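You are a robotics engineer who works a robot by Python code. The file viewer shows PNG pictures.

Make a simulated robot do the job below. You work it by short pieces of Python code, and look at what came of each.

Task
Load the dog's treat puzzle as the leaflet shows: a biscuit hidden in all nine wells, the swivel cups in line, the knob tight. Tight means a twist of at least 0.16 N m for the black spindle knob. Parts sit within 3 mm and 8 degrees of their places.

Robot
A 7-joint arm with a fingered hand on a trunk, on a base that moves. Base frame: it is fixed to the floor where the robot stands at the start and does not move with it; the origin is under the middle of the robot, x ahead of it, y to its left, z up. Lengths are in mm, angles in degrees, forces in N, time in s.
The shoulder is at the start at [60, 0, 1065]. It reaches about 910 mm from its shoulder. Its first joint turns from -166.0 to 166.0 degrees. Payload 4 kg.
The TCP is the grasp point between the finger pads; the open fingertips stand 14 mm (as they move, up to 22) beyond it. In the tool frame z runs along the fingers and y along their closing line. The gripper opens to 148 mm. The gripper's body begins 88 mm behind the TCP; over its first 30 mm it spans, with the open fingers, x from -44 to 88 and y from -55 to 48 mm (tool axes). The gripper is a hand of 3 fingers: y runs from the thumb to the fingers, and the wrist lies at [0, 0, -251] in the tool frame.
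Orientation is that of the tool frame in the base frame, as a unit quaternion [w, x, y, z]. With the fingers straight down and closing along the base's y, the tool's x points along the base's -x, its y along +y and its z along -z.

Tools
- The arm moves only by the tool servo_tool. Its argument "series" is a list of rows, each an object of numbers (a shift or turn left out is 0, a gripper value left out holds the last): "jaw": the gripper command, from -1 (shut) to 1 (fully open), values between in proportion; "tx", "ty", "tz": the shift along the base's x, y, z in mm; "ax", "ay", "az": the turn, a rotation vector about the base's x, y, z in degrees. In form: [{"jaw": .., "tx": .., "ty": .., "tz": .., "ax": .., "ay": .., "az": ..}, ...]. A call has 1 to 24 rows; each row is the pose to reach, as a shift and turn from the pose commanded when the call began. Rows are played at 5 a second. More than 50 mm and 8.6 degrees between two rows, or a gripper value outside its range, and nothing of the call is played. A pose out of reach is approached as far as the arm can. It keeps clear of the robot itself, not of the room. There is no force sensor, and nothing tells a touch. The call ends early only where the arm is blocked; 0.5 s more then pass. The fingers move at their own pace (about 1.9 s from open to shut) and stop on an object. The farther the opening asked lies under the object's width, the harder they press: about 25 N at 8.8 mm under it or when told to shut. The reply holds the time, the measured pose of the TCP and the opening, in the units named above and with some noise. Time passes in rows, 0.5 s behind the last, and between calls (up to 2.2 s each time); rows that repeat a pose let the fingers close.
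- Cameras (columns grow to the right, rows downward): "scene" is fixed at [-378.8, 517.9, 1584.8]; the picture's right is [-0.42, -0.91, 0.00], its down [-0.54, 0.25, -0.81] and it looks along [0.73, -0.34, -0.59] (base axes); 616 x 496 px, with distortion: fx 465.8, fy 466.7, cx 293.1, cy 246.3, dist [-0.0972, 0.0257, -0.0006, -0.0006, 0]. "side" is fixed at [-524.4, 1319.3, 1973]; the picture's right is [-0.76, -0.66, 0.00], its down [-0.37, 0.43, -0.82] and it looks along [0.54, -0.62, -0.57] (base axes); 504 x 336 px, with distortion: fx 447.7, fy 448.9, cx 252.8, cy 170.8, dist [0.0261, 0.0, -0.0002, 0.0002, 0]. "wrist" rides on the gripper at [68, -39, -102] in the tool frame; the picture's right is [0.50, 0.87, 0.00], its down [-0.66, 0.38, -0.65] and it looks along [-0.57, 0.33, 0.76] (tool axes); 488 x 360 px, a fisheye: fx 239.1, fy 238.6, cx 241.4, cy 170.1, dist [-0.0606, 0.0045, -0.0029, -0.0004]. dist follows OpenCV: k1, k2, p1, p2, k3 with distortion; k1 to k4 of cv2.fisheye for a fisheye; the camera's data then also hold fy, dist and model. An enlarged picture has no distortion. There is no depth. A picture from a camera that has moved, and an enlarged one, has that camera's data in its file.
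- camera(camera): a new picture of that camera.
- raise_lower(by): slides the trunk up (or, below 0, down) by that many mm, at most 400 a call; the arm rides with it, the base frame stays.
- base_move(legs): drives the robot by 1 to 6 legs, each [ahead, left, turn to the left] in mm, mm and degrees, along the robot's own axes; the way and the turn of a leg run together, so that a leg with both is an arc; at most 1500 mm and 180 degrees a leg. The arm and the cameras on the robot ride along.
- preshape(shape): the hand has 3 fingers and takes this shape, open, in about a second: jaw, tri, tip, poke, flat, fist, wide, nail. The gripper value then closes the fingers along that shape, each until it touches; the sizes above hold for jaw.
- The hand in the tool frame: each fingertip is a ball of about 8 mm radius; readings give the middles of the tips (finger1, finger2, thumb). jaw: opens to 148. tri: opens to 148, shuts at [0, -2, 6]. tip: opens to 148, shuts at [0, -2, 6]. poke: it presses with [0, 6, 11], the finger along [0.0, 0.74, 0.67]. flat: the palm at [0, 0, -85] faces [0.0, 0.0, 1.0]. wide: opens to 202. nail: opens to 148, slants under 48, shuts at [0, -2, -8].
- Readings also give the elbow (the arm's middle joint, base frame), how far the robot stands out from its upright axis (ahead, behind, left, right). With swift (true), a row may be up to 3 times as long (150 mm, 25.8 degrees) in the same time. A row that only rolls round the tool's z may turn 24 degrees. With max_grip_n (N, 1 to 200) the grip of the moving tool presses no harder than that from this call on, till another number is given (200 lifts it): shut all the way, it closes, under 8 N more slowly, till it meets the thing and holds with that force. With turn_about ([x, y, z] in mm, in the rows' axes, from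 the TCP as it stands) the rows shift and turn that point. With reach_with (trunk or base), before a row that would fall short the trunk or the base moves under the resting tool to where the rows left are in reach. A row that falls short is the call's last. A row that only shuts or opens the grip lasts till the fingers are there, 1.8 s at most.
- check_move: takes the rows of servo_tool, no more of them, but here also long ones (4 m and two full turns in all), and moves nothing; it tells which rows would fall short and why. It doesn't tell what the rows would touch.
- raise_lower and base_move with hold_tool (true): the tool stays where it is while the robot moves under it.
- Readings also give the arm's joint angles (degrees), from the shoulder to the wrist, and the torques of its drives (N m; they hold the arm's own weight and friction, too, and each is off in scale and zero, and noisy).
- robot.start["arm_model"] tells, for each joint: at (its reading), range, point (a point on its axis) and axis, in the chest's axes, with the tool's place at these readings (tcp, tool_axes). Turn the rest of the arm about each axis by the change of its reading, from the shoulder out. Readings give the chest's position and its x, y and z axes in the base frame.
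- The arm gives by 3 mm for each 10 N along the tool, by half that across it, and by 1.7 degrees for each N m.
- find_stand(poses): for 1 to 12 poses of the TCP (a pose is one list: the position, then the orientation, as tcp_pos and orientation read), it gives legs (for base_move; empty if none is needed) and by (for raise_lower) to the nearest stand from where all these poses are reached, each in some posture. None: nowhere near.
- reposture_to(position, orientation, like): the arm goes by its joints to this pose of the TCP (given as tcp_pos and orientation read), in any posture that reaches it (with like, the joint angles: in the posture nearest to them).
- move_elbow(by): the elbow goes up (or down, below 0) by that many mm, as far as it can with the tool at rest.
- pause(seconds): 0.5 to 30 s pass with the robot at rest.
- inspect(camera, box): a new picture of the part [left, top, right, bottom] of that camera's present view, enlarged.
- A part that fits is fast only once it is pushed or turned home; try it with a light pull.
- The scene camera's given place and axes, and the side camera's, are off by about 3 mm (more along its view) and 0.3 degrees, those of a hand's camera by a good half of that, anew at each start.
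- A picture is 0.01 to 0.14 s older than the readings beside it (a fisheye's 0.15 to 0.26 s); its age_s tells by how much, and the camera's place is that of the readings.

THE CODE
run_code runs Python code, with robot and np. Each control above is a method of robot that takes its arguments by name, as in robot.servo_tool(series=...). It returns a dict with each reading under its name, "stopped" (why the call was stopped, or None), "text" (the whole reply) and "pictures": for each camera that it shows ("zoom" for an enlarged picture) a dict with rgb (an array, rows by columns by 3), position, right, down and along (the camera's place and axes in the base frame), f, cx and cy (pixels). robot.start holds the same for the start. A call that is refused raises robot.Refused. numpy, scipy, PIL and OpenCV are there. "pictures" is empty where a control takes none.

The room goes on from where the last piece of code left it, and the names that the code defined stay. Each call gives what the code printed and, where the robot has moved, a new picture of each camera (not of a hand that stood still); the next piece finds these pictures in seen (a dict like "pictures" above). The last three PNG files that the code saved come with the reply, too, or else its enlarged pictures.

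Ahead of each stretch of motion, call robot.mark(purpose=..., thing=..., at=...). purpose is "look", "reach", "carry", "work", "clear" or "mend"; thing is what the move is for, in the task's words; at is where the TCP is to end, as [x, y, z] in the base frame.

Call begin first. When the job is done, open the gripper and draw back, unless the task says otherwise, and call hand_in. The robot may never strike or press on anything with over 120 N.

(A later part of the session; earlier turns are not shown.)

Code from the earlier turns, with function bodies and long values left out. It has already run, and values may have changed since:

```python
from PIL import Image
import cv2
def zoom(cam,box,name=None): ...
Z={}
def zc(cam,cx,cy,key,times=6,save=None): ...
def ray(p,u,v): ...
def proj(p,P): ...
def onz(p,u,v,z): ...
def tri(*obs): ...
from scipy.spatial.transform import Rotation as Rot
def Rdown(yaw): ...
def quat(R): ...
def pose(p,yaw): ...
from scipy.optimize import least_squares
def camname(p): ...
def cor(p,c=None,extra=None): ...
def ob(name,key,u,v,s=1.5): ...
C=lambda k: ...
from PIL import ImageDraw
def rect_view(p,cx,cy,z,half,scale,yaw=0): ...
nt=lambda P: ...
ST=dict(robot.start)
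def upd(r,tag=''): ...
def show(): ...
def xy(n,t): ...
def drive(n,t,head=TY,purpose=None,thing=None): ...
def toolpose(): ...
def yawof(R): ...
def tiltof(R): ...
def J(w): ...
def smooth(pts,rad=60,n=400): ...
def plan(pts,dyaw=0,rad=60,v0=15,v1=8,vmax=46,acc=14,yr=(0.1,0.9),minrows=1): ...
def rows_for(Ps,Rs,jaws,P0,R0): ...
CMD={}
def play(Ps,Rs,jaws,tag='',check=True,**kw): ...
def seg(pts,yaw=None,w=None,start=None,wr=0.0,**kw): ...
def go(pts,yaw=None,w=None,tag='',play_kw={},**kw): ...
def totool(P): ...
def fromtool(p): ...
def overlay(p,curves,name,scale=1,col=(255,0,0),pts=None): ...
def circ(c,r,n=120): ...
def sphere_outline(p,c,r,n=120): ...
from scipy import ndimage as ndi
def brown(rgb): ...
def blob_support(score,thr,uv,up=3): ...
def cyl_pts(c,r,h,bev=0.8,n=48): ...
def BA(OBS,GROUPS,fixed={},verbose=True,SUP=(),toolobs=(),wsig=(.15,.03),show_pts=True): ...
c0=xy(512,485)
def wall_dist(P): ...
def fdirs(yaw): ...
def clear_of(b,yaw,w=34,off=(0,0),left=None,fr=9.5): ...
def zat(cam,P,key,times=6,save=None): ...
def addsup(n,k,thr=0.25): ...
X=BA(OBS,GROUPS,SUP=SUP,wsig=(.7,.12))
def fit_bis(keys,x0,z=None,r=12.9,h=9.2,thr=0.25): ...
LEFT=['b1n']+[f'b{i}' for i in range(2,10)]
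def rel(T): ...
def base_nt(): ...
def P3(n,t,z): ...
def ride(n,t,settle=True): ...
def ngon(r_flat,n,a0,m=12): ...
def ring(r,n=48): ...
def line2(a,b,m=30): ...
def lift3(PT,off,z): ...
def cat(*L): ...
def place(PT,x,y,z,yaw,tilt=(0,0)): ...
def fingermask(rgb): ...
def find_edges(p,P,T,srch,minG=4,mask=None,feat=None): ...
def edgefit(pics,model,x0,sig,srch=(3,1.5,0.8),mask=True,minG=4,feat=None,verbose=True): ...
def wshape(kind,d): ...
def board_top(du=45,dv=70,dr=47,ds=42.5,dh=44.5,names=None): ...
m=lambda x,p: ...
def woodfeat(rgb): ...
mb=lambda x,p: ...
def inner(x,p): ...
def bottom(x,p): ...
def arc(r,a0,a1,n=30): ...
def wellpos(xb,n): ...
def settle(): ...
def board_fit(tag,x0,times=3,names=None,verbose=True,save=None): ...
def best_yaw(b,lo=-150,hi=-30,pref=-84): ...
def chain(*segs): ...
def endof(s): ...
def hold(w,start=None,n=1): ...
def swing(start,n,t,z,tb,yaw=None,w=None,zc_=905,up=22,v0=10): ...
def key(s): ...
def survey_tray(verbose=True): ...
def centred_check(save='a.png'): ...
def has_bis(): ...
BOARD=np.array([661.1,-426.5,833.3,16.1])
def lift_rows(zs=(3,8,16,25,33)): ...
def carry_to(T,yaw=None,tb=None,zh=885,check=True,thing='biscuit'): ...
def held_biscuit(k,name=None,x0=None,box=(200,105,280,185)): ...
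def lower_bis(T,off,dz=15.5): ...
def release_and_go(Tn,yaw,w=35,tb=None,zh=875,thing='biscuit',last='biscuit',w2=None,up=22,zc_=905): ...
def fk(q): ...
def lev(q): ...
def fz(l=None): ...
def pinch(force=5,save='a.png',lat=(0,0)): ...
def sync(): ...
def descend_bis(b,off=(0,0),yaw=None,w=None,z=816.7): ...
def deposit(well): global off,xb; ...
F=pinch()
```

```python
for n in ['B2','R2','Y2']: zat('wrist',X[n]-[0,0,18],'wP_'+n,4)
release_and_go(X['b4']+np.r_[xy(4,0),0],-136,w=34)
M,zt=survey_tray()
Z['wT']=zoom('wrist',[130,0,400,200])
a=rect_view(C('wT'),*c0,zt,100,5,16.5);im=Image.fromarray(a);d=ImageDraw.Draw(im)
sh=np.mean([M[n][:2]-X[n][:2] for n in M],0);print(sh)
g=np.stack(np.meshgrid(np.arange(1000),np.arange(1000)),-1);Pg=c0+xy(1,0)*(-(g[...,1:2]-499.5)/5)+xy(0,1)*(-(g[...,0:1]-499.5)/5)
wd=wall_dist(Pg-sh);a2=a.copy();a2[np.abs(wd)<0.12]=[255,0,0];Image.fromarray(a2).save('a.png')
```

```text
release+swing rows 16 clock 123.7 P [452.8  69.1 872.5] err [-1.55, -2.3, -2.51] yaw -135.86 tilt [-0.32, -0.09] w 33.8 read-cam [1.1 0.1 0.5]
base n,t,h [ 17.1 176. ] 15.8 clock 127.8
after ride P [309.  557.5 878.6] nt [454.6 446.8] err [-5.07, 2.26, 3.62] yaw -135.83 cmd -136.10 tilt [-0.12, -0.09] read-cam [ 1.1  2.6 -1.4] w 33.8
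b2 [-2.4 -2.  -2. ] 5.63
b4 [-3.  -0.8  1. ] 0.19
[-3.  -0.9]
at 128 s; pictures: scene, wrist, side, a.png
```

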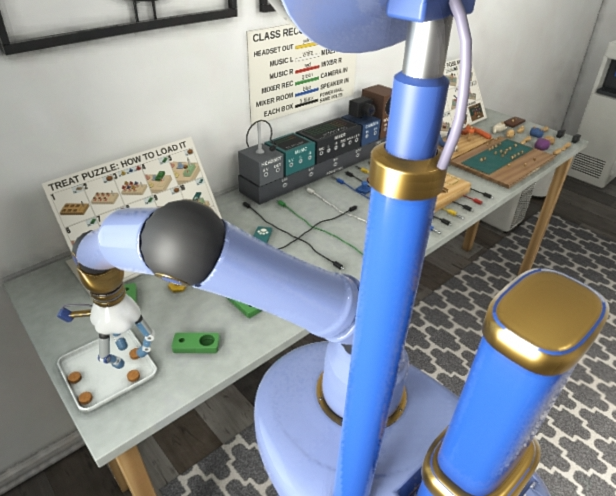

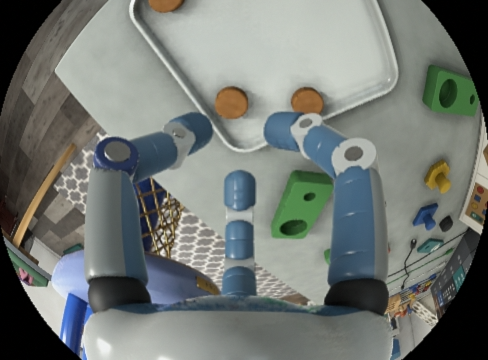

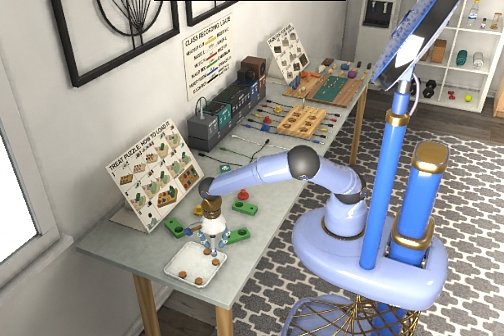

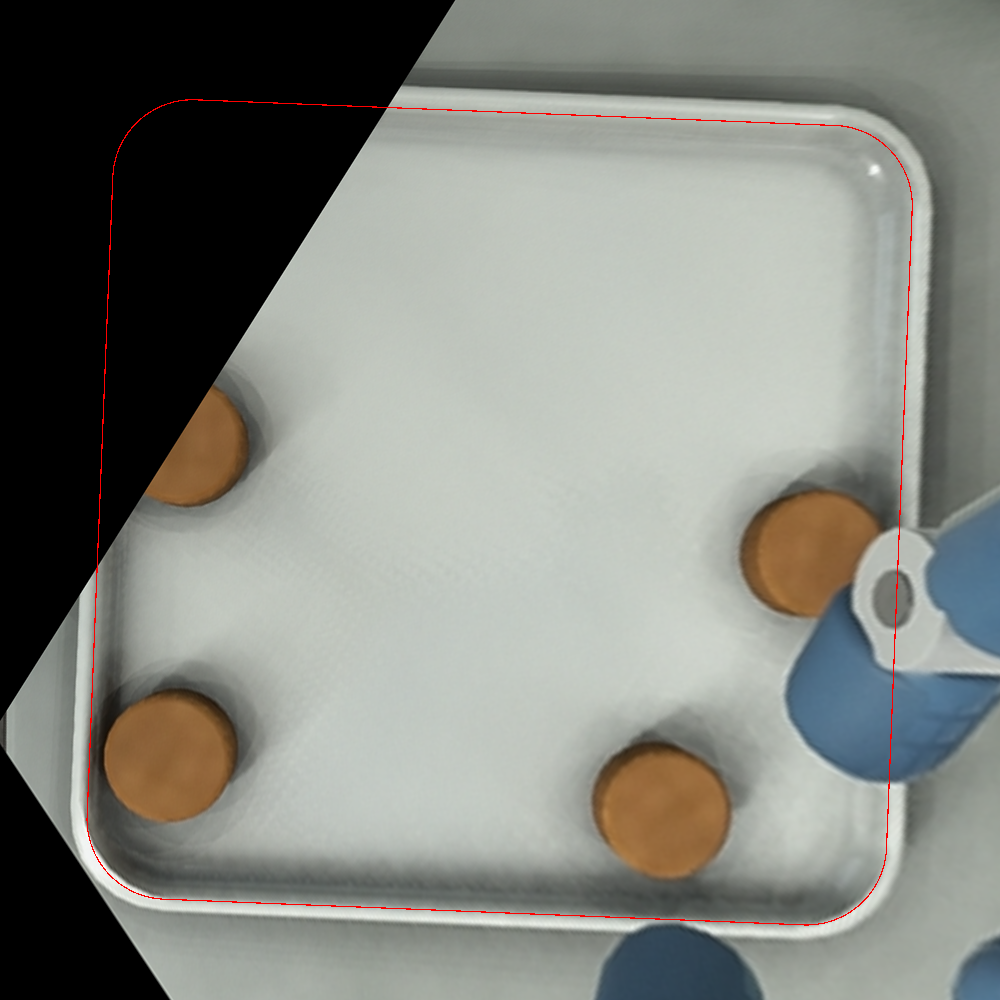

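```python
descend_bis('b4',off=xy(3.8,0));zc('side',300,122,'tmp',6,'b.png');
```

```text
b2 [-2.4 -2.1 -2.1] 5.63
b4 [-3.  -0.8  0.9] 0.19
zt 813.763678232432 T [306.2 561.1 816.7] hand [309.  557.5 878.6]
down b4 rows 6 clock 129.7 P [308.8 563.1 818.9] err [2.6, 2.0, 2.2] yaw -135.85 tilt [-0.2, -0.16] w 34.9 read-cam [-1.8 -0.3  0.3]
F 5.2 tips [[20.4, 12.0, 5.5], [-20.8, 11.5, 5.7], [0.0, -25.1, 5.7]]
between tips: [-2.8 -2.4  5.6] 0.31
at 130 s; pictures: scene, wrist, side, a.png, b.png
```

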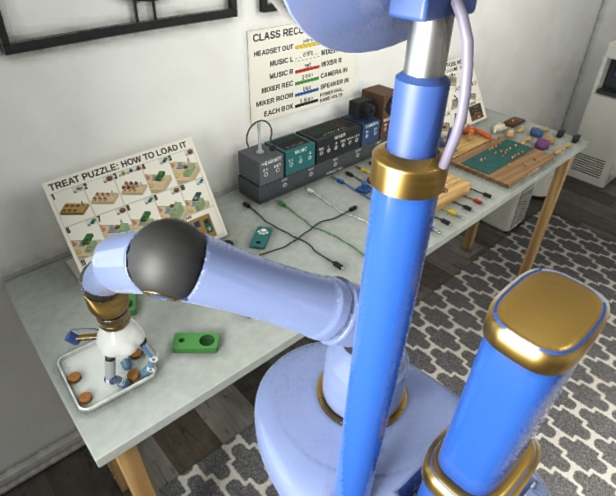

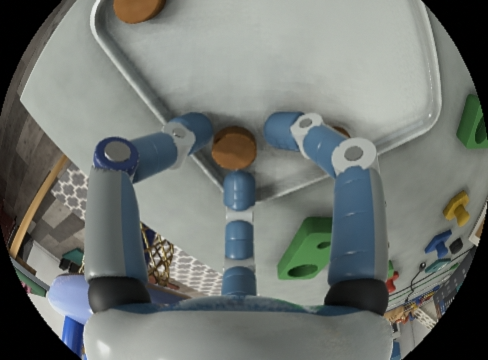

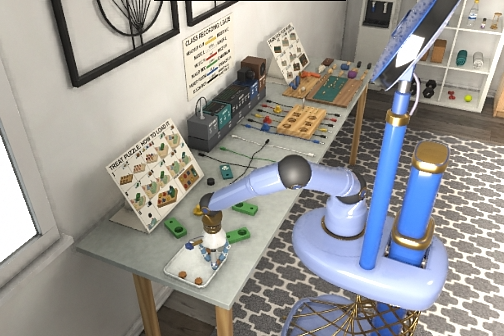

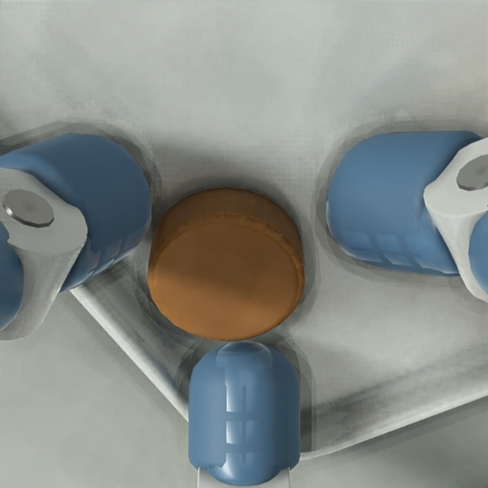

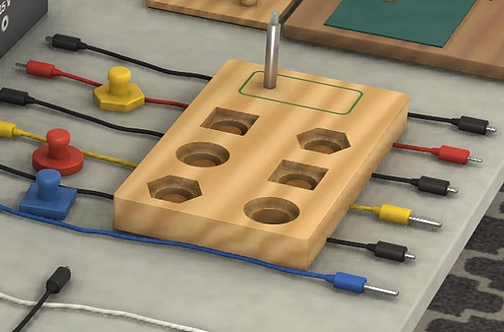

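```python
F=pinch()
```

```text
F 5.179285139861404 dz 0.2037855419584213
pinch rows 3 clock 130.8 P [308.2 563.4 818.3] err [2.08, 2.32, 1.44] yaw -135.89 tilt [0.09, -0.11] w 24.8 read-cam [-0.  -1.   0.5]
tips [[14.3, 7.4, 5.9], [-18.2, 9.4, 5.0], [0.3, -21.7, 4.5]] r [16.1 20.5 21.7] F 6.8
at 131 s; pictures: scene, wrist, side, a.png
```

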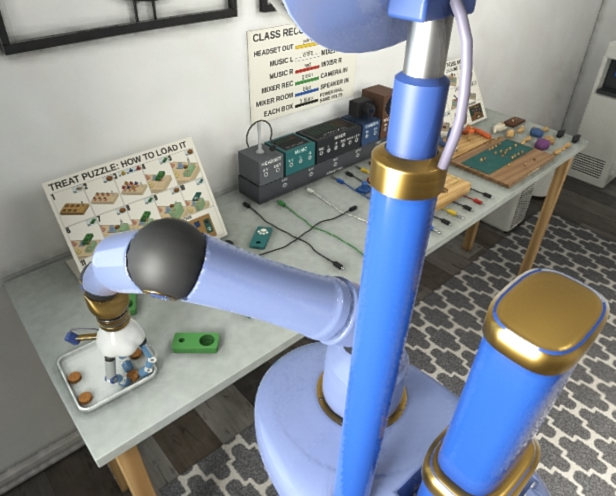

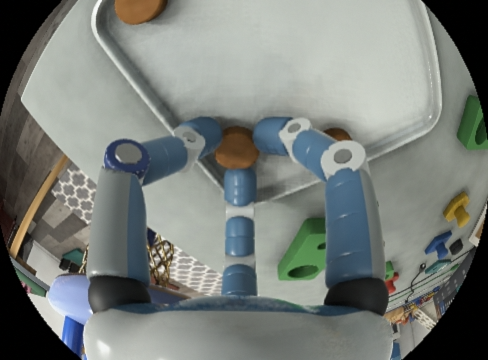

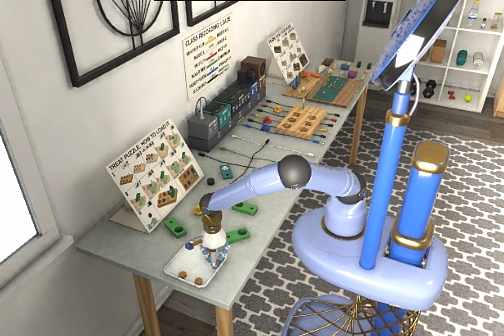

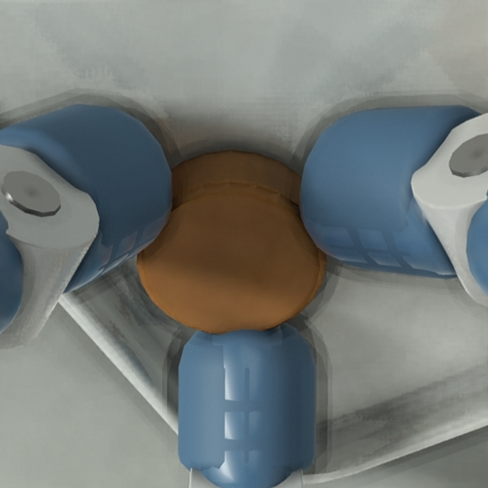

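```python
LEFT.remove('b4');NB=30
carry_to(wellpos(BOARD,'roundB'),yaw=-110,zh=885,check=False,tb=-560)
xb=board_fit(key('wB'),BOARD,save='b.png');off=held_biscuit(key('wh'),'c.png',x0=[-2,-2,4])
for n in ['B2','R2','Y2']: zat('wrist',X[n]-[0,0,18],'wQ_'+n,5)
deposit('roundB')
zat('scene',X['R2']-[0,0,18],'sP',6);zat('side',X['R2']-[0,0,18],'dP',6)
Image.fromarray(np.hstack([Z['wP_'+n]['rgb'] for n in ['B2','R2','Y2']])).save('a.png')
```

```text
lift+swing rows 14 clock 134.2 P [379.3 331.1 880.6] err [2.22, 1.02, -0.36] yaw -109.96 tilt [0.19, -0.01] w 23.7 read-cam [-1.5  0.8  0.6]
brown 0.43 r [16.1 19.3 19. ] tipz [5.4 4.6 4.3]
base n,t,h [  24.6 -555.8] 15.3 clock 138.5
after ride P [ 598.8 -374.9  884. ] nt [ 467.6 -529.5] err [5.38, -2.32, 2.99] yaw -110.43 cmd -110.50 tilt [0.24, -0.05] read-cam [-0.4  0.7  0.4] w 23.7
brown 0.45 r [16.1 19.3 19. ] tipz [5.4 4.6 4.3]
fit [661.01, -426.68, 832.4, 16.14, 0.06, 0.02] sd [0.05, 0.06, 0.08, 0.03, 0.05, 0.05] n 385 inl 385 med 0.12
fit [595.99, -375.74, 880.14, -0.14, -0.32] sd [0.06, 0.11, 0.18, 0.44, 0.56] n 46 inl 40 med 0.34
held (tool) [-1.8 -2.3  3.8] offset [-2.8 -0.8 -3.9]
to well rows 4 clock 140.3 P [ 600.6 -371.8  847.5] err [-0.5, -0.65, -1.19] yaw -110.43 tilt [0.21, 0.05] w 22.7 read-cam [0.5 1.2 1.3]
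miss [-0.5 -0.7 -1.2] tq [0.12, -9.41, -3.08, -3.87, 0.07, -0.15, -0.09]
fit [660.59, -426.89, 831.37, 16.19, 0.14, 0.05] sd [0.05, 0.07, 0.07, 0.05, 0.06, 0.08] n 313 inl 312 med 0.17
fit [597.85, -372.38, 843.95, -0.21, 0.11] sd [0.05, 0.14, 0.21, 0.53, 0.43] n 46 inl 40 med 0.45
held (tool) [-1.5 -2.4  3.6] offset [-2.8 -0.6 -3.6]
visual miss [-0.  -0.2 12.6] F 0.0
at 140 s; pictures: scene, wrist, side, b.png, c.png, a.png
```

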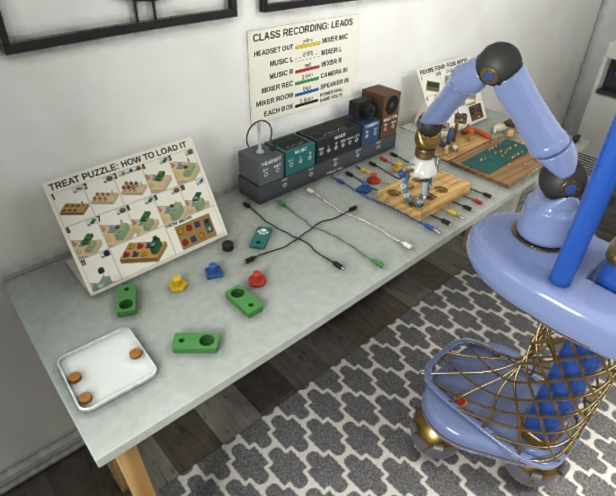

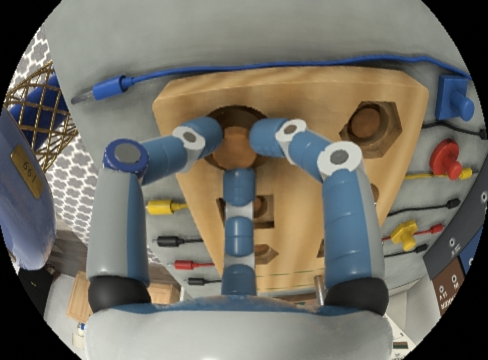

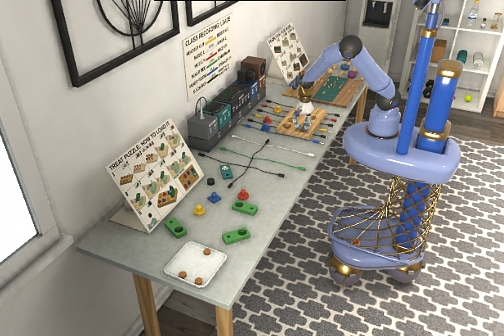

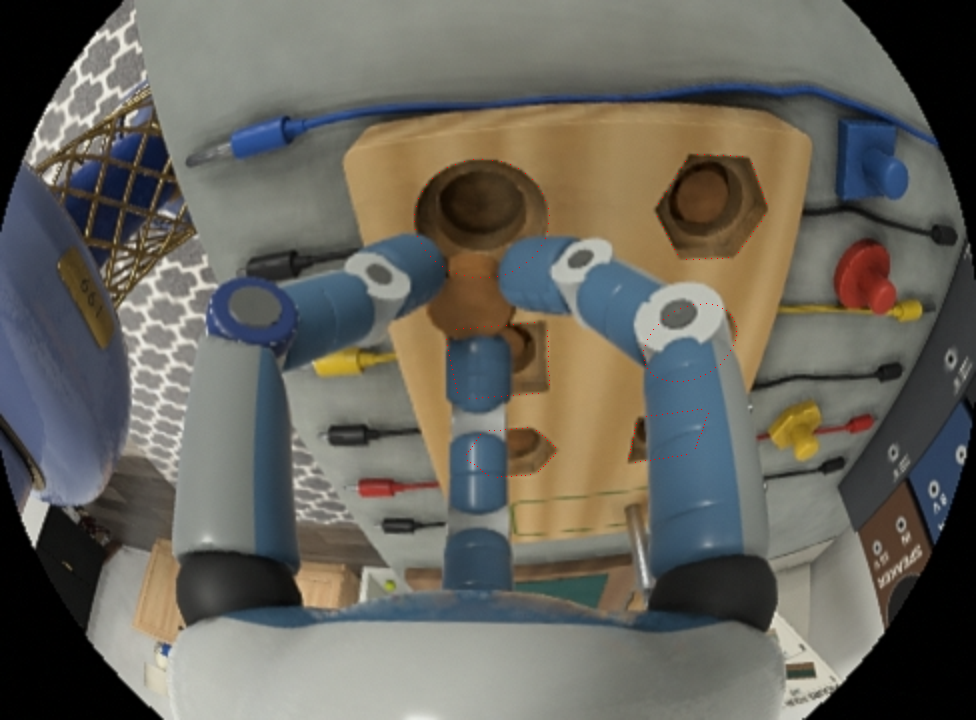

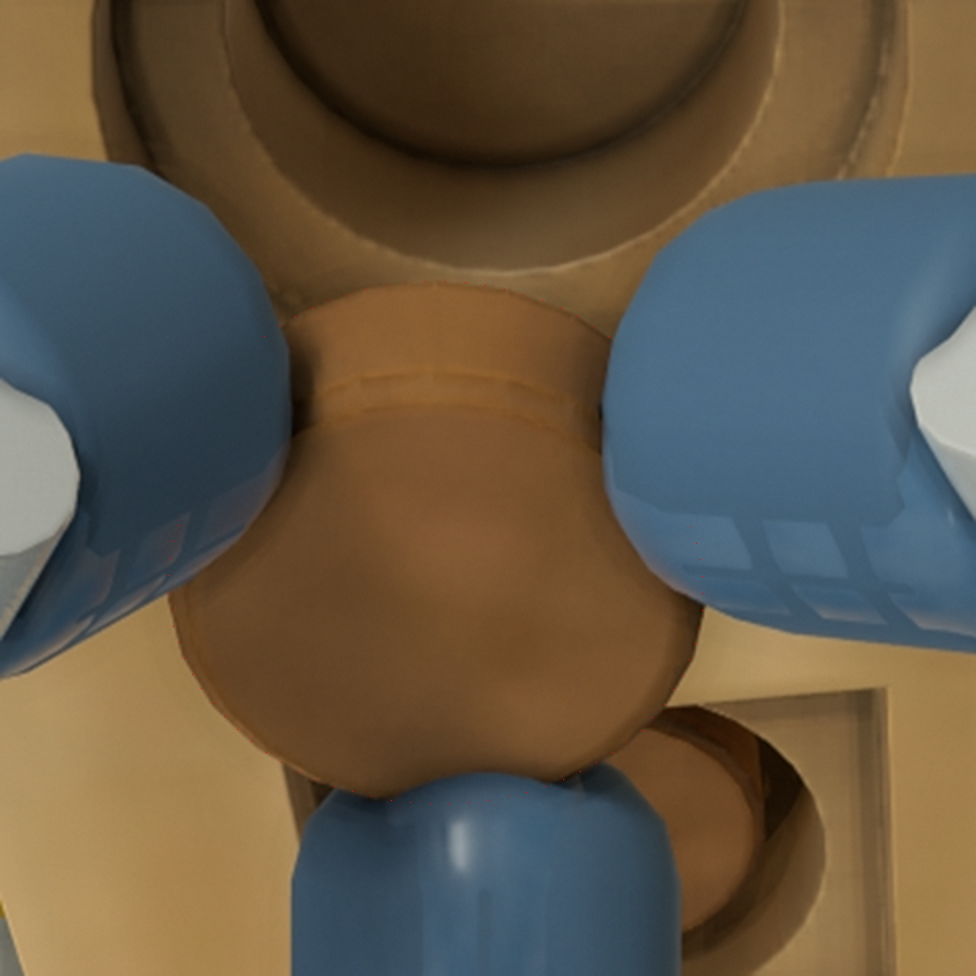

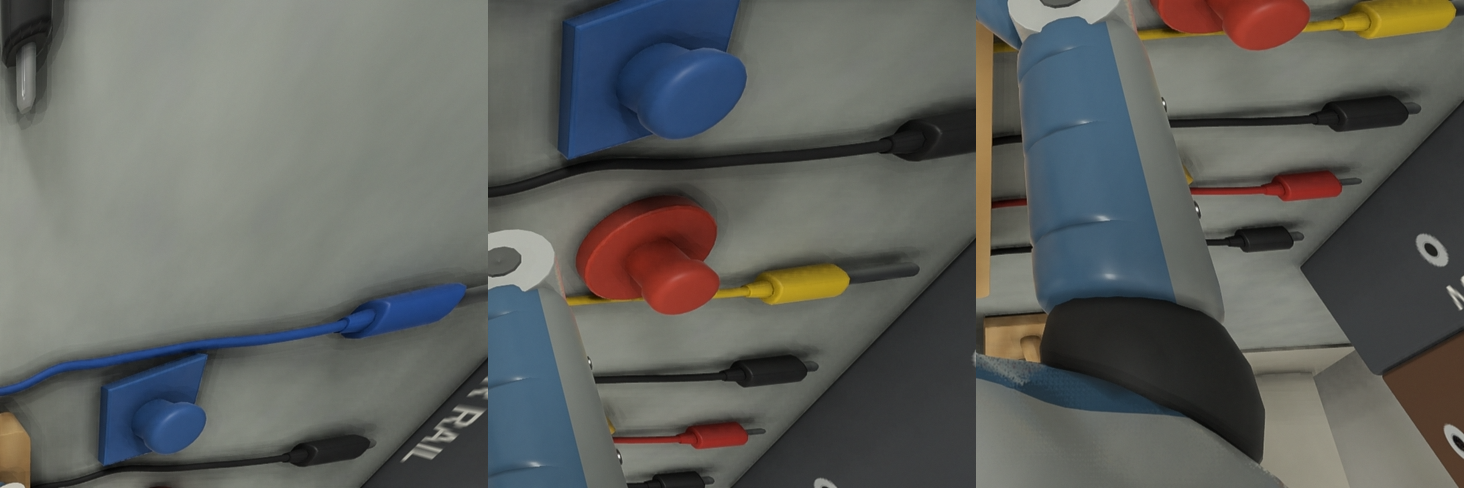

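```python
from scipy.spatial import ConvexHull
def chroma(rgb):
    f=rgb.astype(np.float32)+6;return f/f.sum(2,keepdims=True)*400
def poly_xy(kind,d,rc=0):
    if kind=='round': return ring(d/2,40)[0]
    n,a0=(4,0) if kind=='sq' else (6,90)
    R=d/2/np.cos(np.pi/n);a=np.radians(a0)+np.pi/n+2*np.pi/n*np.arange(n);return R*np.stack([np.cos(a),np.sin(a)],1)
def prism(levels): return np.vstack([np.c_[xy_,np.full(len(xy_),z)] for xy_,z in levels])
PD=dict(round=46.,sq=41.,hex=43.,th=10.,stem=17.,head=20.,H=32.)
def plug_parts(kind,d=None,th=None,stem=None,head=None,H=None):
    d=d or PD[kind];th=th or PD['th'];stem=stem or PD['stem'];head=head or PD['head'];H=H or PD['H'];b=0.7
    rr=lambda D: ring(D/2,28)[0]
    return [prism([(poly_xy(kind,d-2*b),0),(poly_xy(kind,d),b),(poly_xy(kind,d),th-b),(poly_xy(kind,d-2*b),th)]),
            prism([(rr(stem),th),(rr(stem),H-8)]),
            prism([(rr(stem),H-9),(rr(head),H-6),(rr(head),H-3),(rr(head-2),H-1),(rr(head-6),H)])]
def posed(parts,x,y,z,yaw,tx=0,ty=0):
    R=Rot.from_rotvec([tx,ty,0],degrees=True)*Rot.from_euler('z',yaw,degrees=True);return [R.apply(v)+[x,y,z] for v in parts]
def sil_samples(p,parts,step=6,occl=()):
    uv=[proj(p,v) for v in parts];hs=[ConvexHull(u) for u in uv];out=[];o=np.cumsum([0]+[len(v) for v in parts])
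    oh=[ConvexHull(proj(p,v)) for v in occl]
    for k,(u,h) in enumerate(zip(uv,hs)):
        vs=h.vertices;seg_=np.linalg.norm(u[np.roll(vs,-1)]-u[vs],axis=1);cs=np.r_[0,np.cumsum(seg_)]
        for s in np.arange(step/2,cs[-1],step):
            i=np.searchsorted(cs,s)-1;a,b=vs[i],vs[(i+1)%len(vs)];w=(s-cs[i])/seg_[i];q=u[a]*(1-w)+u[b]*w
            if any((hh.equations[:,:2]@q+hh.equations[:,2]).max()<3 for kk,hh in enumerate(hs) if kk!=k): continue
            if any((hh.equations[:,:2]@q+hh.equations[:,2]).max()<3 for hh in oh): continue
            out.append((a+o[k],b+o[k],w))
    out=np.array(out);return out[:,0].astype(int),out[:,1].astype(int),out[:,2:3]
def fingermask2(rgb):
    f=rgb.astype(float)+1;r,g,b=f[...,0],f[...,1],f[...,2]
    return ndi.binary_dilation(ndi.binary_opening((b>r*1.25)&(b>g*1.1)&(g>b*0.63),iterations=3),iterations=5)
def silfit(pics,partsfn,x0,sig,srch=(4,2,1,0.6),feat=chroma,extra=None,minG=5,name=None,occl=None,mask=fingermask2,verbose=True,scale=1):
    x0=np.array(x0,float);sig=np.array(sig,float);fr=sig>0;x=x0.copy();masks=[mask(p['rgb']) if mask else None for p in pics]
    def pts(xx,S,p):
        V=np.vstack(partsfn(xx));P=V[S[0]]*(1-S[2])+V[S[1]]*S[2];T=V[S[1]]-V[S[0]];T/=np.linalg.norm(T,axis=1,keepdims=True)+1e-9
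        return P,T
    for sm in srch:
        E=[];SS=[];EX=[]
        for p,m in zip(pics,masks):
            S=sil_samples(p,partsfn(x),occl=occl(p) if occl else ());P,T=pts(x,S,p);sc=p['f']/np.median(np.linalg.norm(P-p['position'],axis=1));SS.append(S)
            E.append(find_edges(p,P,T,max(2.0,sm*sc),minG,m,feat))
            EX.append(find_edges(p,*extra(x,p),max(2.0,min(sm,1.5)*sc),3,m,None) if extra and sm<=2 else None)
        def f(y):
            xx=x.copy();xx[fr]=y;r=[((proj(p,pts(xx,S,p)[0])-e[1])*e[2]).sum(1)[e[0]] for p,e,S in zip(pics,E,SS)]
            r+=[((proj(p,extra(xx,p)[0])-e[1])*e[2]).sum(1)[e[0]] for p,e in zip(pics,EX) if e is not None]
            return np.concatenate(r+[(y-x0[fr])/sig[fr]])
        s=least_squares(f,x[fr],loss='cauchy',f_scale=1.0 if sm==srch[-1] else 3.0);x[fr]=s.x
    res=s.fun[:-fr.sum()];sd=np.sqrt(np.diag(np.linalg.pinv(s.jac.T@s.jac)))
    if verbose: print('sil',np.round(x,2).tolist(),'sd',np.round(sd,2).tolist(),'n',len(res),'inl',int((np.abs(res)<1.5).sum()),'med %.2f'%np.median(np.abs(res)))
    if name:
        ims=[]
        for p in pics:
            S=sil_samples(p,partsfn(x),step=3);cv=[pts(x,S,p)[0]]+([extra(x,p)[0]] if extra else []);im=np.array(overlay(p,cv,None,scale,col=(255,0,255)))
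            ims.append(np.pad(im,((0,500*scale-im.shape[0]),(0,0),(0,0))))
        Image.fromarray(np.hstack(ims)).save(name)
    return x
def best_start(pics,partsfn,x0,yaws,iy=3):
    best=None
    for y in yaws:
        x=np.array(x0,float);x[iy]=y;sc=0
        for p in pics:
            S=sil_samples(p,partsfn(x));V=np.vstack(partsfn(x));P=V[S[0]]*(1-S[2])+V[S[1]]*S[2];T=V[S[1]]-V[S[0]];T/=np.linalg.norm(T,axis=1,keepdims=True)+1e-9
            k=p['f']/np.median(np.linalg.norm(P-p['position'],axis=1));ok,q,n=find_edges(p,P,T,4*k,5,None,chroma);d=np.where(ok,np.linalg.norm(q-proj(p,P),axis=1)/k,4);sc+=np.mean(d)
        if best is None or sc<best[0]: best=(sc,x)
    return best[1]
PL={}
for n,kind,keys,nm in [('R1','round',['w1_b'],'a.png'),('B1','sq',['w1_b'],None),('Y1','hex',['w1_c'],None),('B2','sq',['wP_R2'],'b.png'),('R2','round',['wP_R2'],'c.png')]:
    pics=[C(k) for k in keys];fn=lambda x: posed(plug_parts(kind,*x[4:]),*x[:4])
    x0=[*X[n][:2],801,0,PD[kind],10,17,20,32]
    if kind!='round': x0=best_start(pics,fn,x0,np.arange(0,90 if kind=='sq' else 60,6))
    PL[n]=silfit(pics,fn,x0,[5,5,0,0 if kind=='round' else 10,2,2,2,2,2],name=nm,scale=2)
```

```text
sil [489.6, 214.12, 801.0, 0.0, 46.83, 9.21, 17.0, 22.18, 32.38] sd [0.16, 0.18, 0.29, 0.57, 2.0, 1.38, 1.02] n 53 inl 53 med 0.07
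numpy/_core/fromnumeric.py:3860: RuntimeWarning: Mean of empty slice.
  return _methods._mean(a, axis=axis, dtype=dtype,
numpy/_core/_methods.py:144: RuntimeWarning: invalid value encountered in scalar divide
  ret = ret.dtype.type(ret / rcount)
sil [566.9, 305.02, 801.0, 84.0, 41.0, 10.0, 17.0, 20.0, 32.0] sd [5.0, 5.0, 10.0, 2.0, 2.0, 2.0, 2.0, 2.0] n 0 inl 0 med nan
sil [555.59, 406.96, 801.0, 16.59, 43.6, 9.6, 17.0, 21.47, 33.12] sd [0.22, 0.29, 0.99, 0.39, 0.54, 2.0, 0.65, 0.49] n 45 inl 45 med 0.07
sil [785.41, -296.9, 801.0, 24.62, 41.16, 9.77, 17.0, 21.2, 33.26] sd [0.9, 0.34, 2.69, 1.14, 1.63, 2.0, 0.83, 1.44] n 13 inl 13 med 0.05
sil [827.12, -361.12, 801.0, 0.0, 46.06, 9.74, 17.0, 21.44, 32.75] sd [0.22, 0.18, 0.37, 0.4, 2.0, 0.34, 0.26] n 53 inl 53 med 0.12
at 140 s; pictures: a.png, b.png, c.png
```

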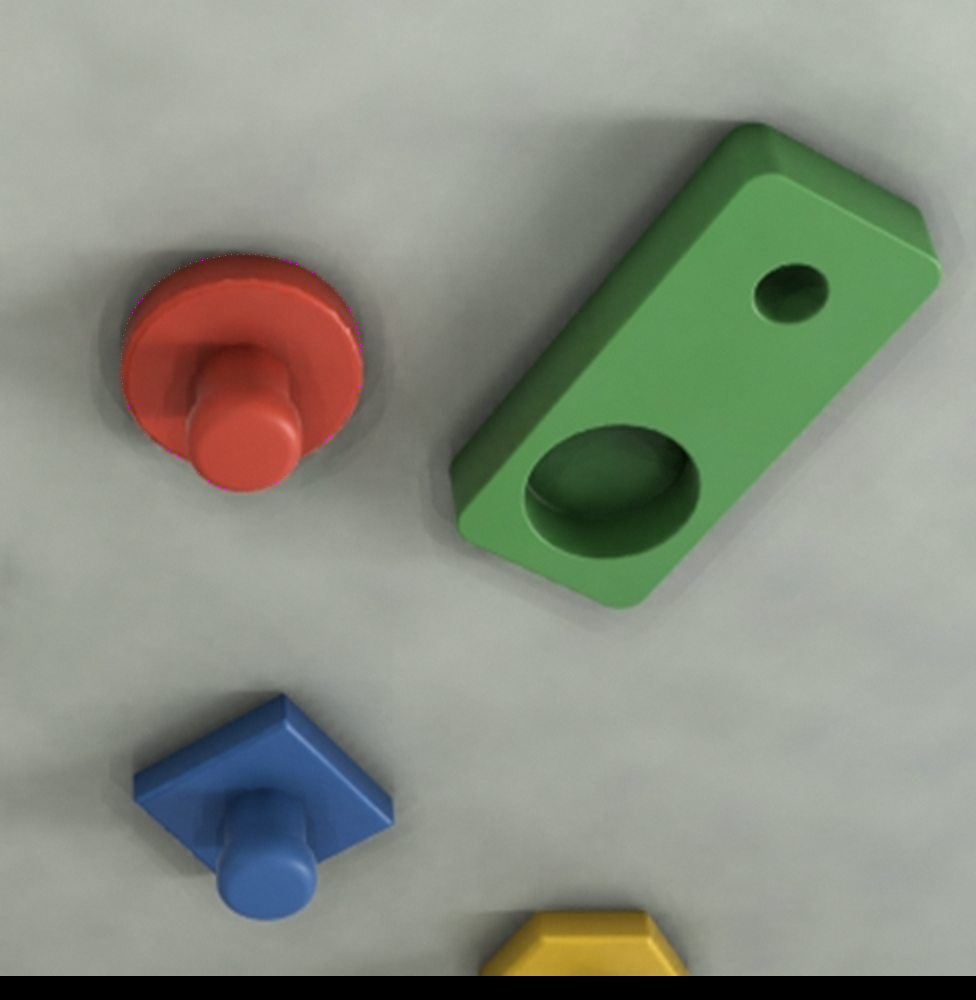

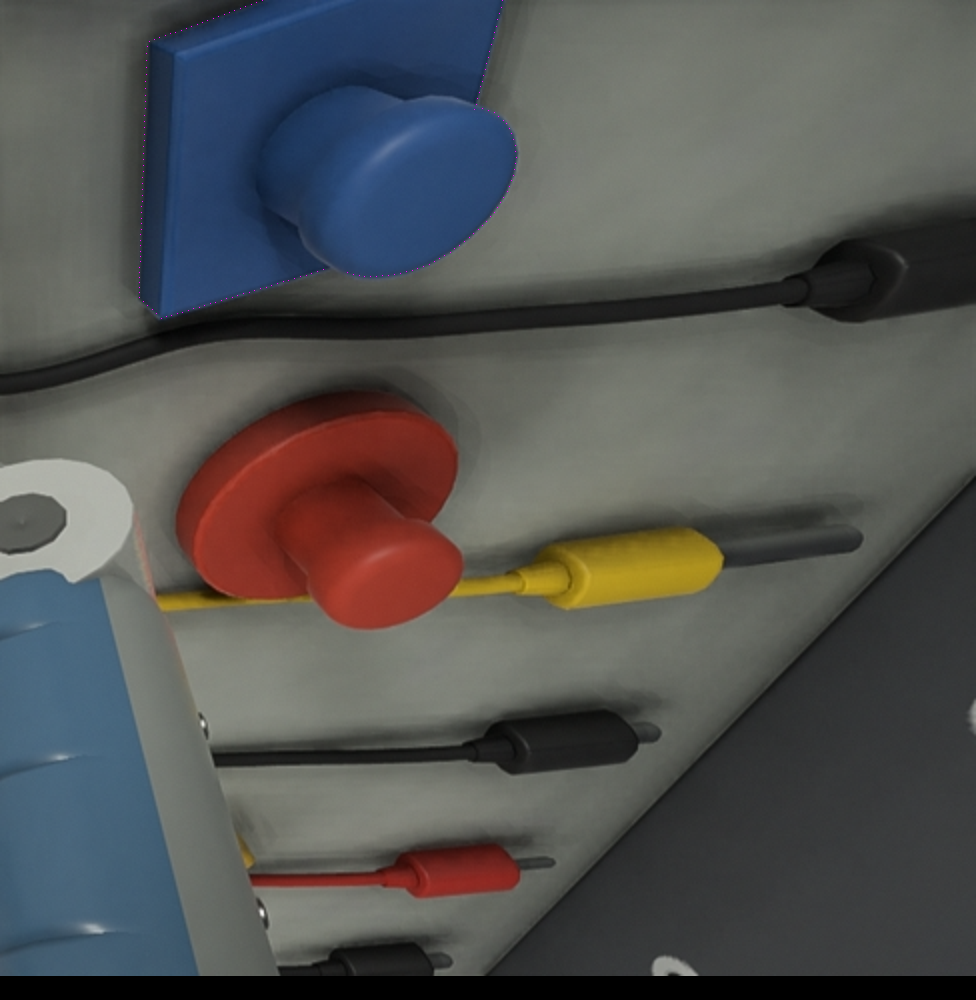

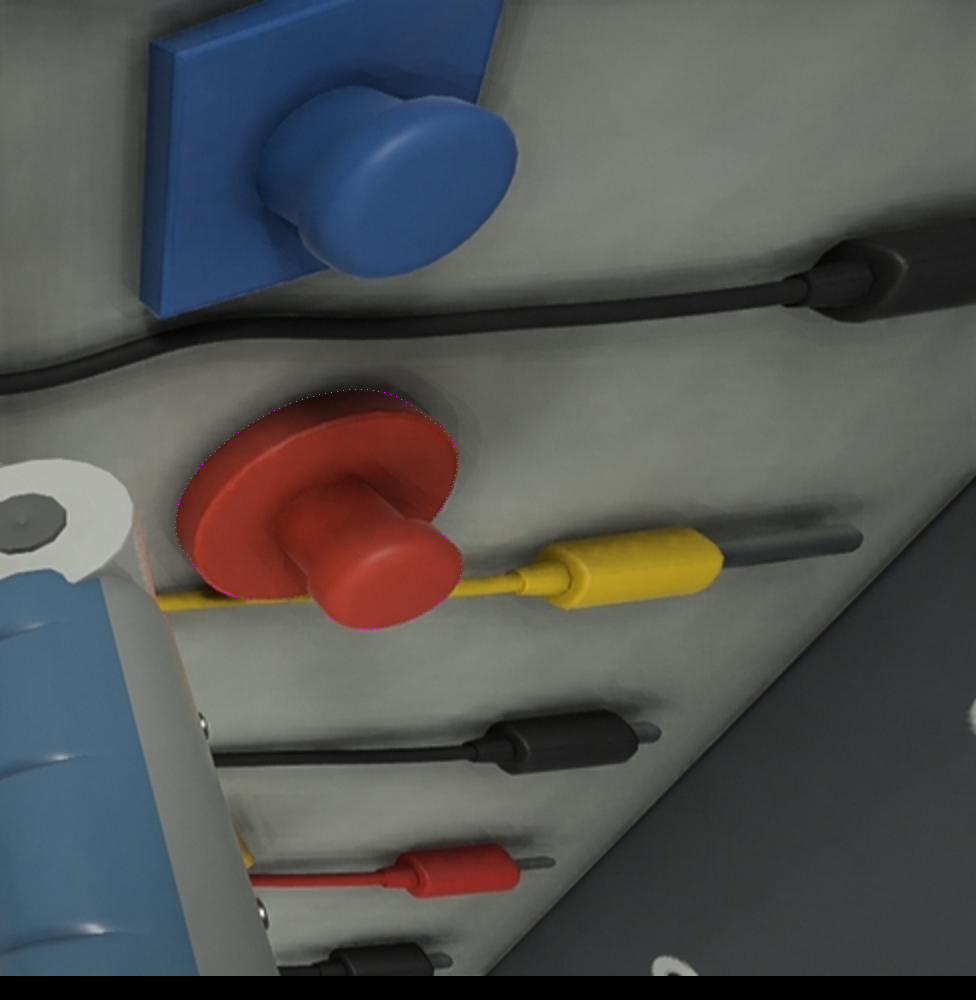

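```python
def fingermask2(rgb):
    f=cv2.GaussianBlur(rgb.astype(np.float32),(0,0),1.5)+1;r,g,b=f[...,0],f[...,1],f[...,2]
    return ndi.binary_dilation(ndi.binary_opening((b>r*1.25)&(b>g*1.1)&(g>b*0.70),iterations=4),iterations=5)
silfit.__defaults__=tuple(fingermask2 if getattr(d,'__name__','')=='fingermask2' else d for d in silfit.__defaults__)
im=Z['wP_R2']['rgb'];print(im[90,210],im[40,120],im[400,20],Z['w9_f']['rgb'][180,100],Z['w9_f']['rgb'][400,240])
PD.update(th=9.8,stem=19.,head=21.3,H=32.5)
T=np.r_[PL['B2'][:2],872]
H=hold(35);P_=CMD['P']
S=seg([P_+[0,0,25],(P_+T)/2*[1,1,0]+[0,0,890],T],yaw=-96,start=endof(H),rad=[20,100],v0=10,v1=4,acc=12,yr=(0.15,0.8))
robot.mark(purpose='clear',thing='biscuit',at=[float(a) for a in P_])
play(*H,tag='release')
robot.mark(purpose='reach',thing='blue square plug',at=[float(a) for a in T])
play(*S,tag='to B2')
def see_plug(n,kind,x0,free=False,name='a.png',times=4,z=801):
    k=key('wp');zat('wrist',np.r_[x0[:2],x0[2]+15],k,times)
    fn=lambda x: posed(plug_parts(kind,*x[4:]),*x[:4])
    return silfit([C(k)],fn,[*x0[:4],PD[kind],PD['th'],PD['stem'],PD['head'],PD['H']],[5,5,0 if free else 2,0 if kind=='round' else 10]+([1]*5 if free else [0]*5),name=name,scale=2)
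x=see_plug('B2','sq',PL['B2'],free=True);x=see_plug('B2','sq',PL['B2'])
zat('side',BOARD[:3],'tmp',6,'b.png');
```

```text
[ 46  74 117] [ 40  65 105] [ 73 101 123] [ 61  85 106] [ 79 105 127]
release rows 1 clock 141.4 P [ 600.7 -371.6  847.8] err [-0.42, -0.53, -0.9] yaw -110.42 tilt [0.22, 0.01] w 34.5 read-cam [0.5 1.2 1.2]
to B2 rows 9 clock 143.8 P [ 783.6 -297.8  871.4] err [-1.81, -0.88, -0.57] yaw -96.14 tilt [-0.21, 0.06] w 35.0 read-cam [ 0.8  0.5 -0.1]
sil [785.9, -295.9, 801.0, 24.08, 41.64, 8.5, 19.0, 21.32, 32.52] sd [0.08, 0.08, 0.13, 0.18, 0.39, 1.0, 0.74, 0.67] n 93 inl 92 med 0.24
sil [785.62, -295.47, 801.55, 23.92, 41.0, 9.8, 19.0, 21.3, 32.5] sd [0.05, 0.1, 0.27, 0.14] n 87 inl 87 med 0.18
at 144 s; pictures: scene, wrist, side, a.png, b.png
```

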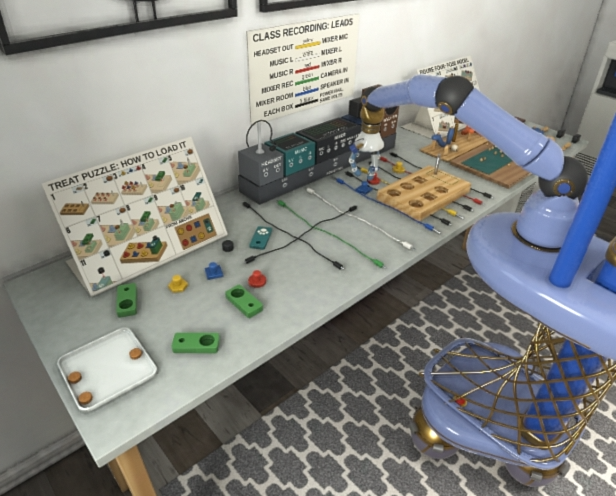

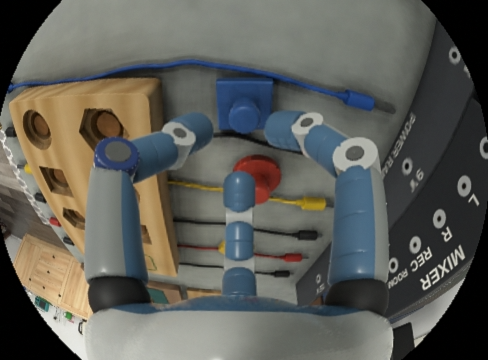

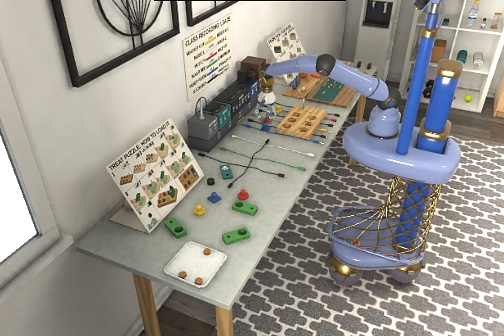

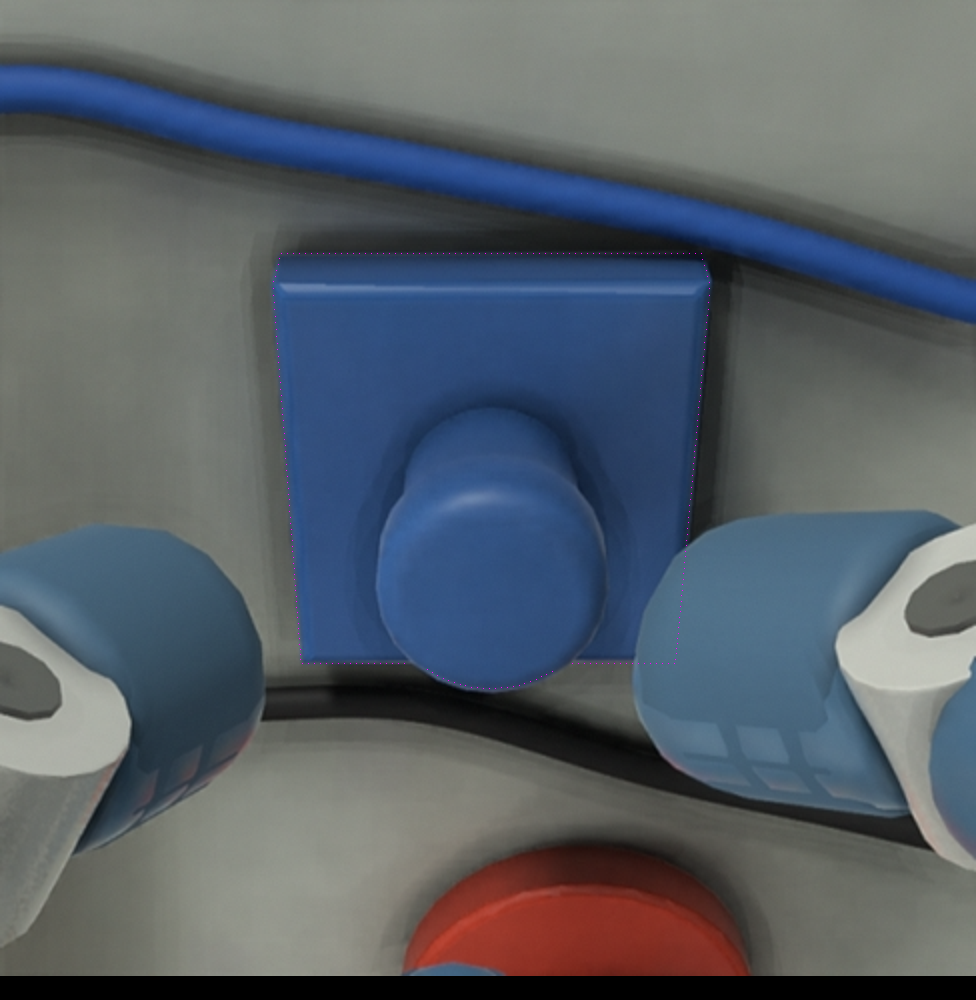

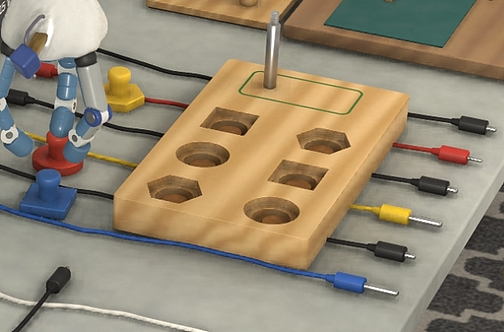

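```python
def lin(kind):
    w={'round':[1,-.5,-.5],'sq':[-1,0,1],'hex':[.5,.5,-1],'green':[-.5,1,-.5],'teal':[-1,.5,.5]}[kind]
    return lambda rgb: rgb.astype(np.float32)@np.array(w,np.float32)*1.5
for n,kind,keys in [('R1','round',['s_knob','d_knob']),('B1','sq',['s_knob','d_knob']),('Y1','hex',['s_cup1']),('Y2','hex',['s_board','dP']),('R2','round',['s_board','dP']),('B2','sq',['dP'])]:
    pics=[C(k) for k in keys];fn=lambda x: posed(plug_parts(kind,*x[4:]),*x[:4])
    x0=[*X[n][:2],801,0,PD[kind],9,19,21.3,32.5]
    if kind!='round': x0=best_start(pics,fn,x0,np.arange(0,90 if kind=='sq' else 60,6))
    print(n,end=' ');PL[n]=silfit(pics,fn,x0,[5,5,2 if len(keys)>1 else 0,0 if kind=='round' else 10,2,2,0,2,2],feat=lin(kind),mask=None)
k=[k for k in Z if k.startswith('wp')][-1]
for n,kind,k_,x0 in [('B2','sq',k,x),('R2','round','wP_R2',PL['R2']),('R1','round','w1_b',PL['R1']),('B1','sq','w1_b',PL['B1']),('Y1','hex','w1_c',PL['Y1'])]:
    fn=lambda x: posed(plug_parts(kind,*x[4:]),*x[:4]);print(n,end=' ')
    silfit([C(k_)],fn,[*x0[:2],801,x0[3],PD[kind],9,19,21.3,32.5],[5,5,0,0 if kind=='round' else 10,2,2,0,2,2],feat=lin(kind))
```

```text
R1 sil [488.56, 212.67, 800.02, 0.0, 46.52, 9.55, 19.0, 21.61, 32.71] sd [0.42, 0.2, 0.41, 0.27, 0.42, 0.5, 0.37] n 82 inl 82 med 0.08
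B1 sil [567.69, 305.5, 799.85, 83.96, 41.38, 9.52, 19.0, 21.38, 32.82] sd [0.38, 0.15, 0.36, 0.36, 0.21, 0.31, 0.53, 0.38] n 90 inl 90 med 0.07
Y1 sil [553.32, 405.51, 801.0, 16.58, 43.53, 9.26, 19.0, 21.61, 32.59] sd [0.27, 0.09, 0.7, 0.31, 0.46, 0.48, 0.4] n 56 inl 56 med 0.06
Y2 sil [862.19, -494.63, 800.83, 25.41, 43.33, 9.33, 19.0, 21.32, 32.58] sd [1.27, 1.1, 0.85, 1.3, 0.44, 0.5, 0.65, 0.45] n 43 inl 43 med 0.09
R2 sil [826.5, -360.21, 800.85, 0.0, 46.32, 9.35, 19.0, 21.07, 32.64] sd [1.2, 0.96, 0.81, 0.5, 0.51, 0.82, 0.49] n 46 inl 45 med 0.07
B2 sil [782.16, -291.97, 801.0, 24.7, 40.99, 11.82, 19.0, 21.48, 35.19] sd [1.35, 1.68, 1.98, 1.05, 1.5, 1.7, 1.55] n 15 inl 15 med 0.22
B2 sil [785.79, -295.8, 801.0, 24.17, 41.42, 8.9, 19.0, 21.7, 32.5] sd [0.05, 0.07, 0.14, 0.11, 0.27, 1.17, 1.0] n 98 inl 98 med 0.14
R2 sil [827.31, -361.26, 801.0, 0.0, 46.39, 9.38, 19.0, 21.52, 32.64] sd [0.22, 0.16, 0.34, 0.38, 0.28, 0.25] n 50 inl 50 med 0.10
R1 sil [489.57, 214.09, 801.0, 0.0, 46.8, 9.37, 19.0, 22.0, 32.69] sd [0.16, 0.17, 0.28, 0.57, 1.17, 0.88] n 52 inl 52 med 0.10
B1 sil [568.47, 307.08, 801.0, 83.84, 41.52, 9.62, 19.0, 21.64, 32.89] sd [0.19, 0.22, 0.48, 0.3, 0.47, 0.47, 0.43] n 54 inl 54 med 0.05
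Y1 sil [555.76, 407.17, 801.0, 17.16, 43.58, 9.49, 19.0, 21.76, 32.79] sd [0.26, 0.37, 1.0, 0.47, 0.7, 0.63, 0.53] n 41 inl 41 med 0.06
at 144 s; pictures: none, as the robot has not moved
```

```python
PD.update(round=46.4,sq=41.4,hex=43.4,th=9.3,head=21.55,H=32.6)
TZ=800.5;GZ=27.3
def see_plug(kind,x0,name='a.png',times=4):
    k=key('wp');zat('wrist',np.r_[x0[:2],x0[2]+15],k,times)
    fn=lambda x: posed(plug_parts(kind),*x[:4])
    return silfit([C(k)],fn,[*x0[:4]],[5,5,2,0 if kind=='round' else 10],name=name,scale=2,feat=lin(kind))
def grab_plug(x,thing,force=12):
    T=rel([x[0],x[1],0]);T[2]=TZ+GZ
    robot.mark(purpose='reach',thing=thing,at=[float(a) for a in T])
    S=seg([[T[0],T[1],T[2]+25],T],rad=15,v0=10,v1=3,acc=6)
    play(*chain(S,([T]*2,[S[1][-1]]*2,[None,-1])),tag='grab',max_grip_n=force)
    t=np.array(ST['fingertips']);print('tips',t.tolist(),'r',np.hypot(t[:,0],t[:,1]),'F',round(fz(),1))
def held_plug(kind,yaw0,name='c.png',z0=None,sz=0.7):
    k=key('whp');Z[k]=zoom('wrist',[180,75,302,197]);c=fromtool([0,0,GZ if z0 is None else z0])
    fn=lambda x: posed(plug_parts(kind),*x)
    def ff(rgb):
        v=lin(kind)(rgb);return v
    x=silfit([C(k)],fn,[*c,yaw0,0,0],[3,3,sz,0 if kind=='round' else 5,1,1],name=name,scale=2,feat=ff,srch=(3,1.5,0.8,0.5))
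    print('held plug tool',totool(x[:3]),'rel yaw %.2f'%(x[3]-yawof(ST['R'])),'tilt',x[4:6]);return x
x=see_plug('sq',[785.6,-295.5,801,24])
hy=yawof(ST['R']);py=x[3]
grab_plug(x,'blue square plug')
xh=held_plug('sq',py)
```

```text
sil [785.82, -295.84, 800.85, 24.11] sd [0.04, 0.09, 0.19, 0.15] n 96 inl 96 med 0.18
grab rows 7 clock 146.3 P [ 787.2 -295.4  828.6] err [-0.39, -0.49, 0.78] yaw -96.21 tilt [-0.22, -0.01] w 17.2 read-cam [-0.   0.9 -0.7]
tips [[12.0, 7.7, 5.8], [-12.3, 7.1, 5.3], [-0.3, -14.5, 4.9]] r [14.3 14.2 14.5] F -0.0
sil [785.26, -296.11, 803.68, 22.67, -0.56, 1.54] sd [0.06, 0.11, 0.17, 0.12, 0.27, 0.24] n 59 inl 58 med 0.21
held plug tool [-0.8 -1.9 24.9] rel yaw 118.88 tilt [-0.6  1.5]
at 146 s; pictures: scene, wrist, side, a.png, c.png
```

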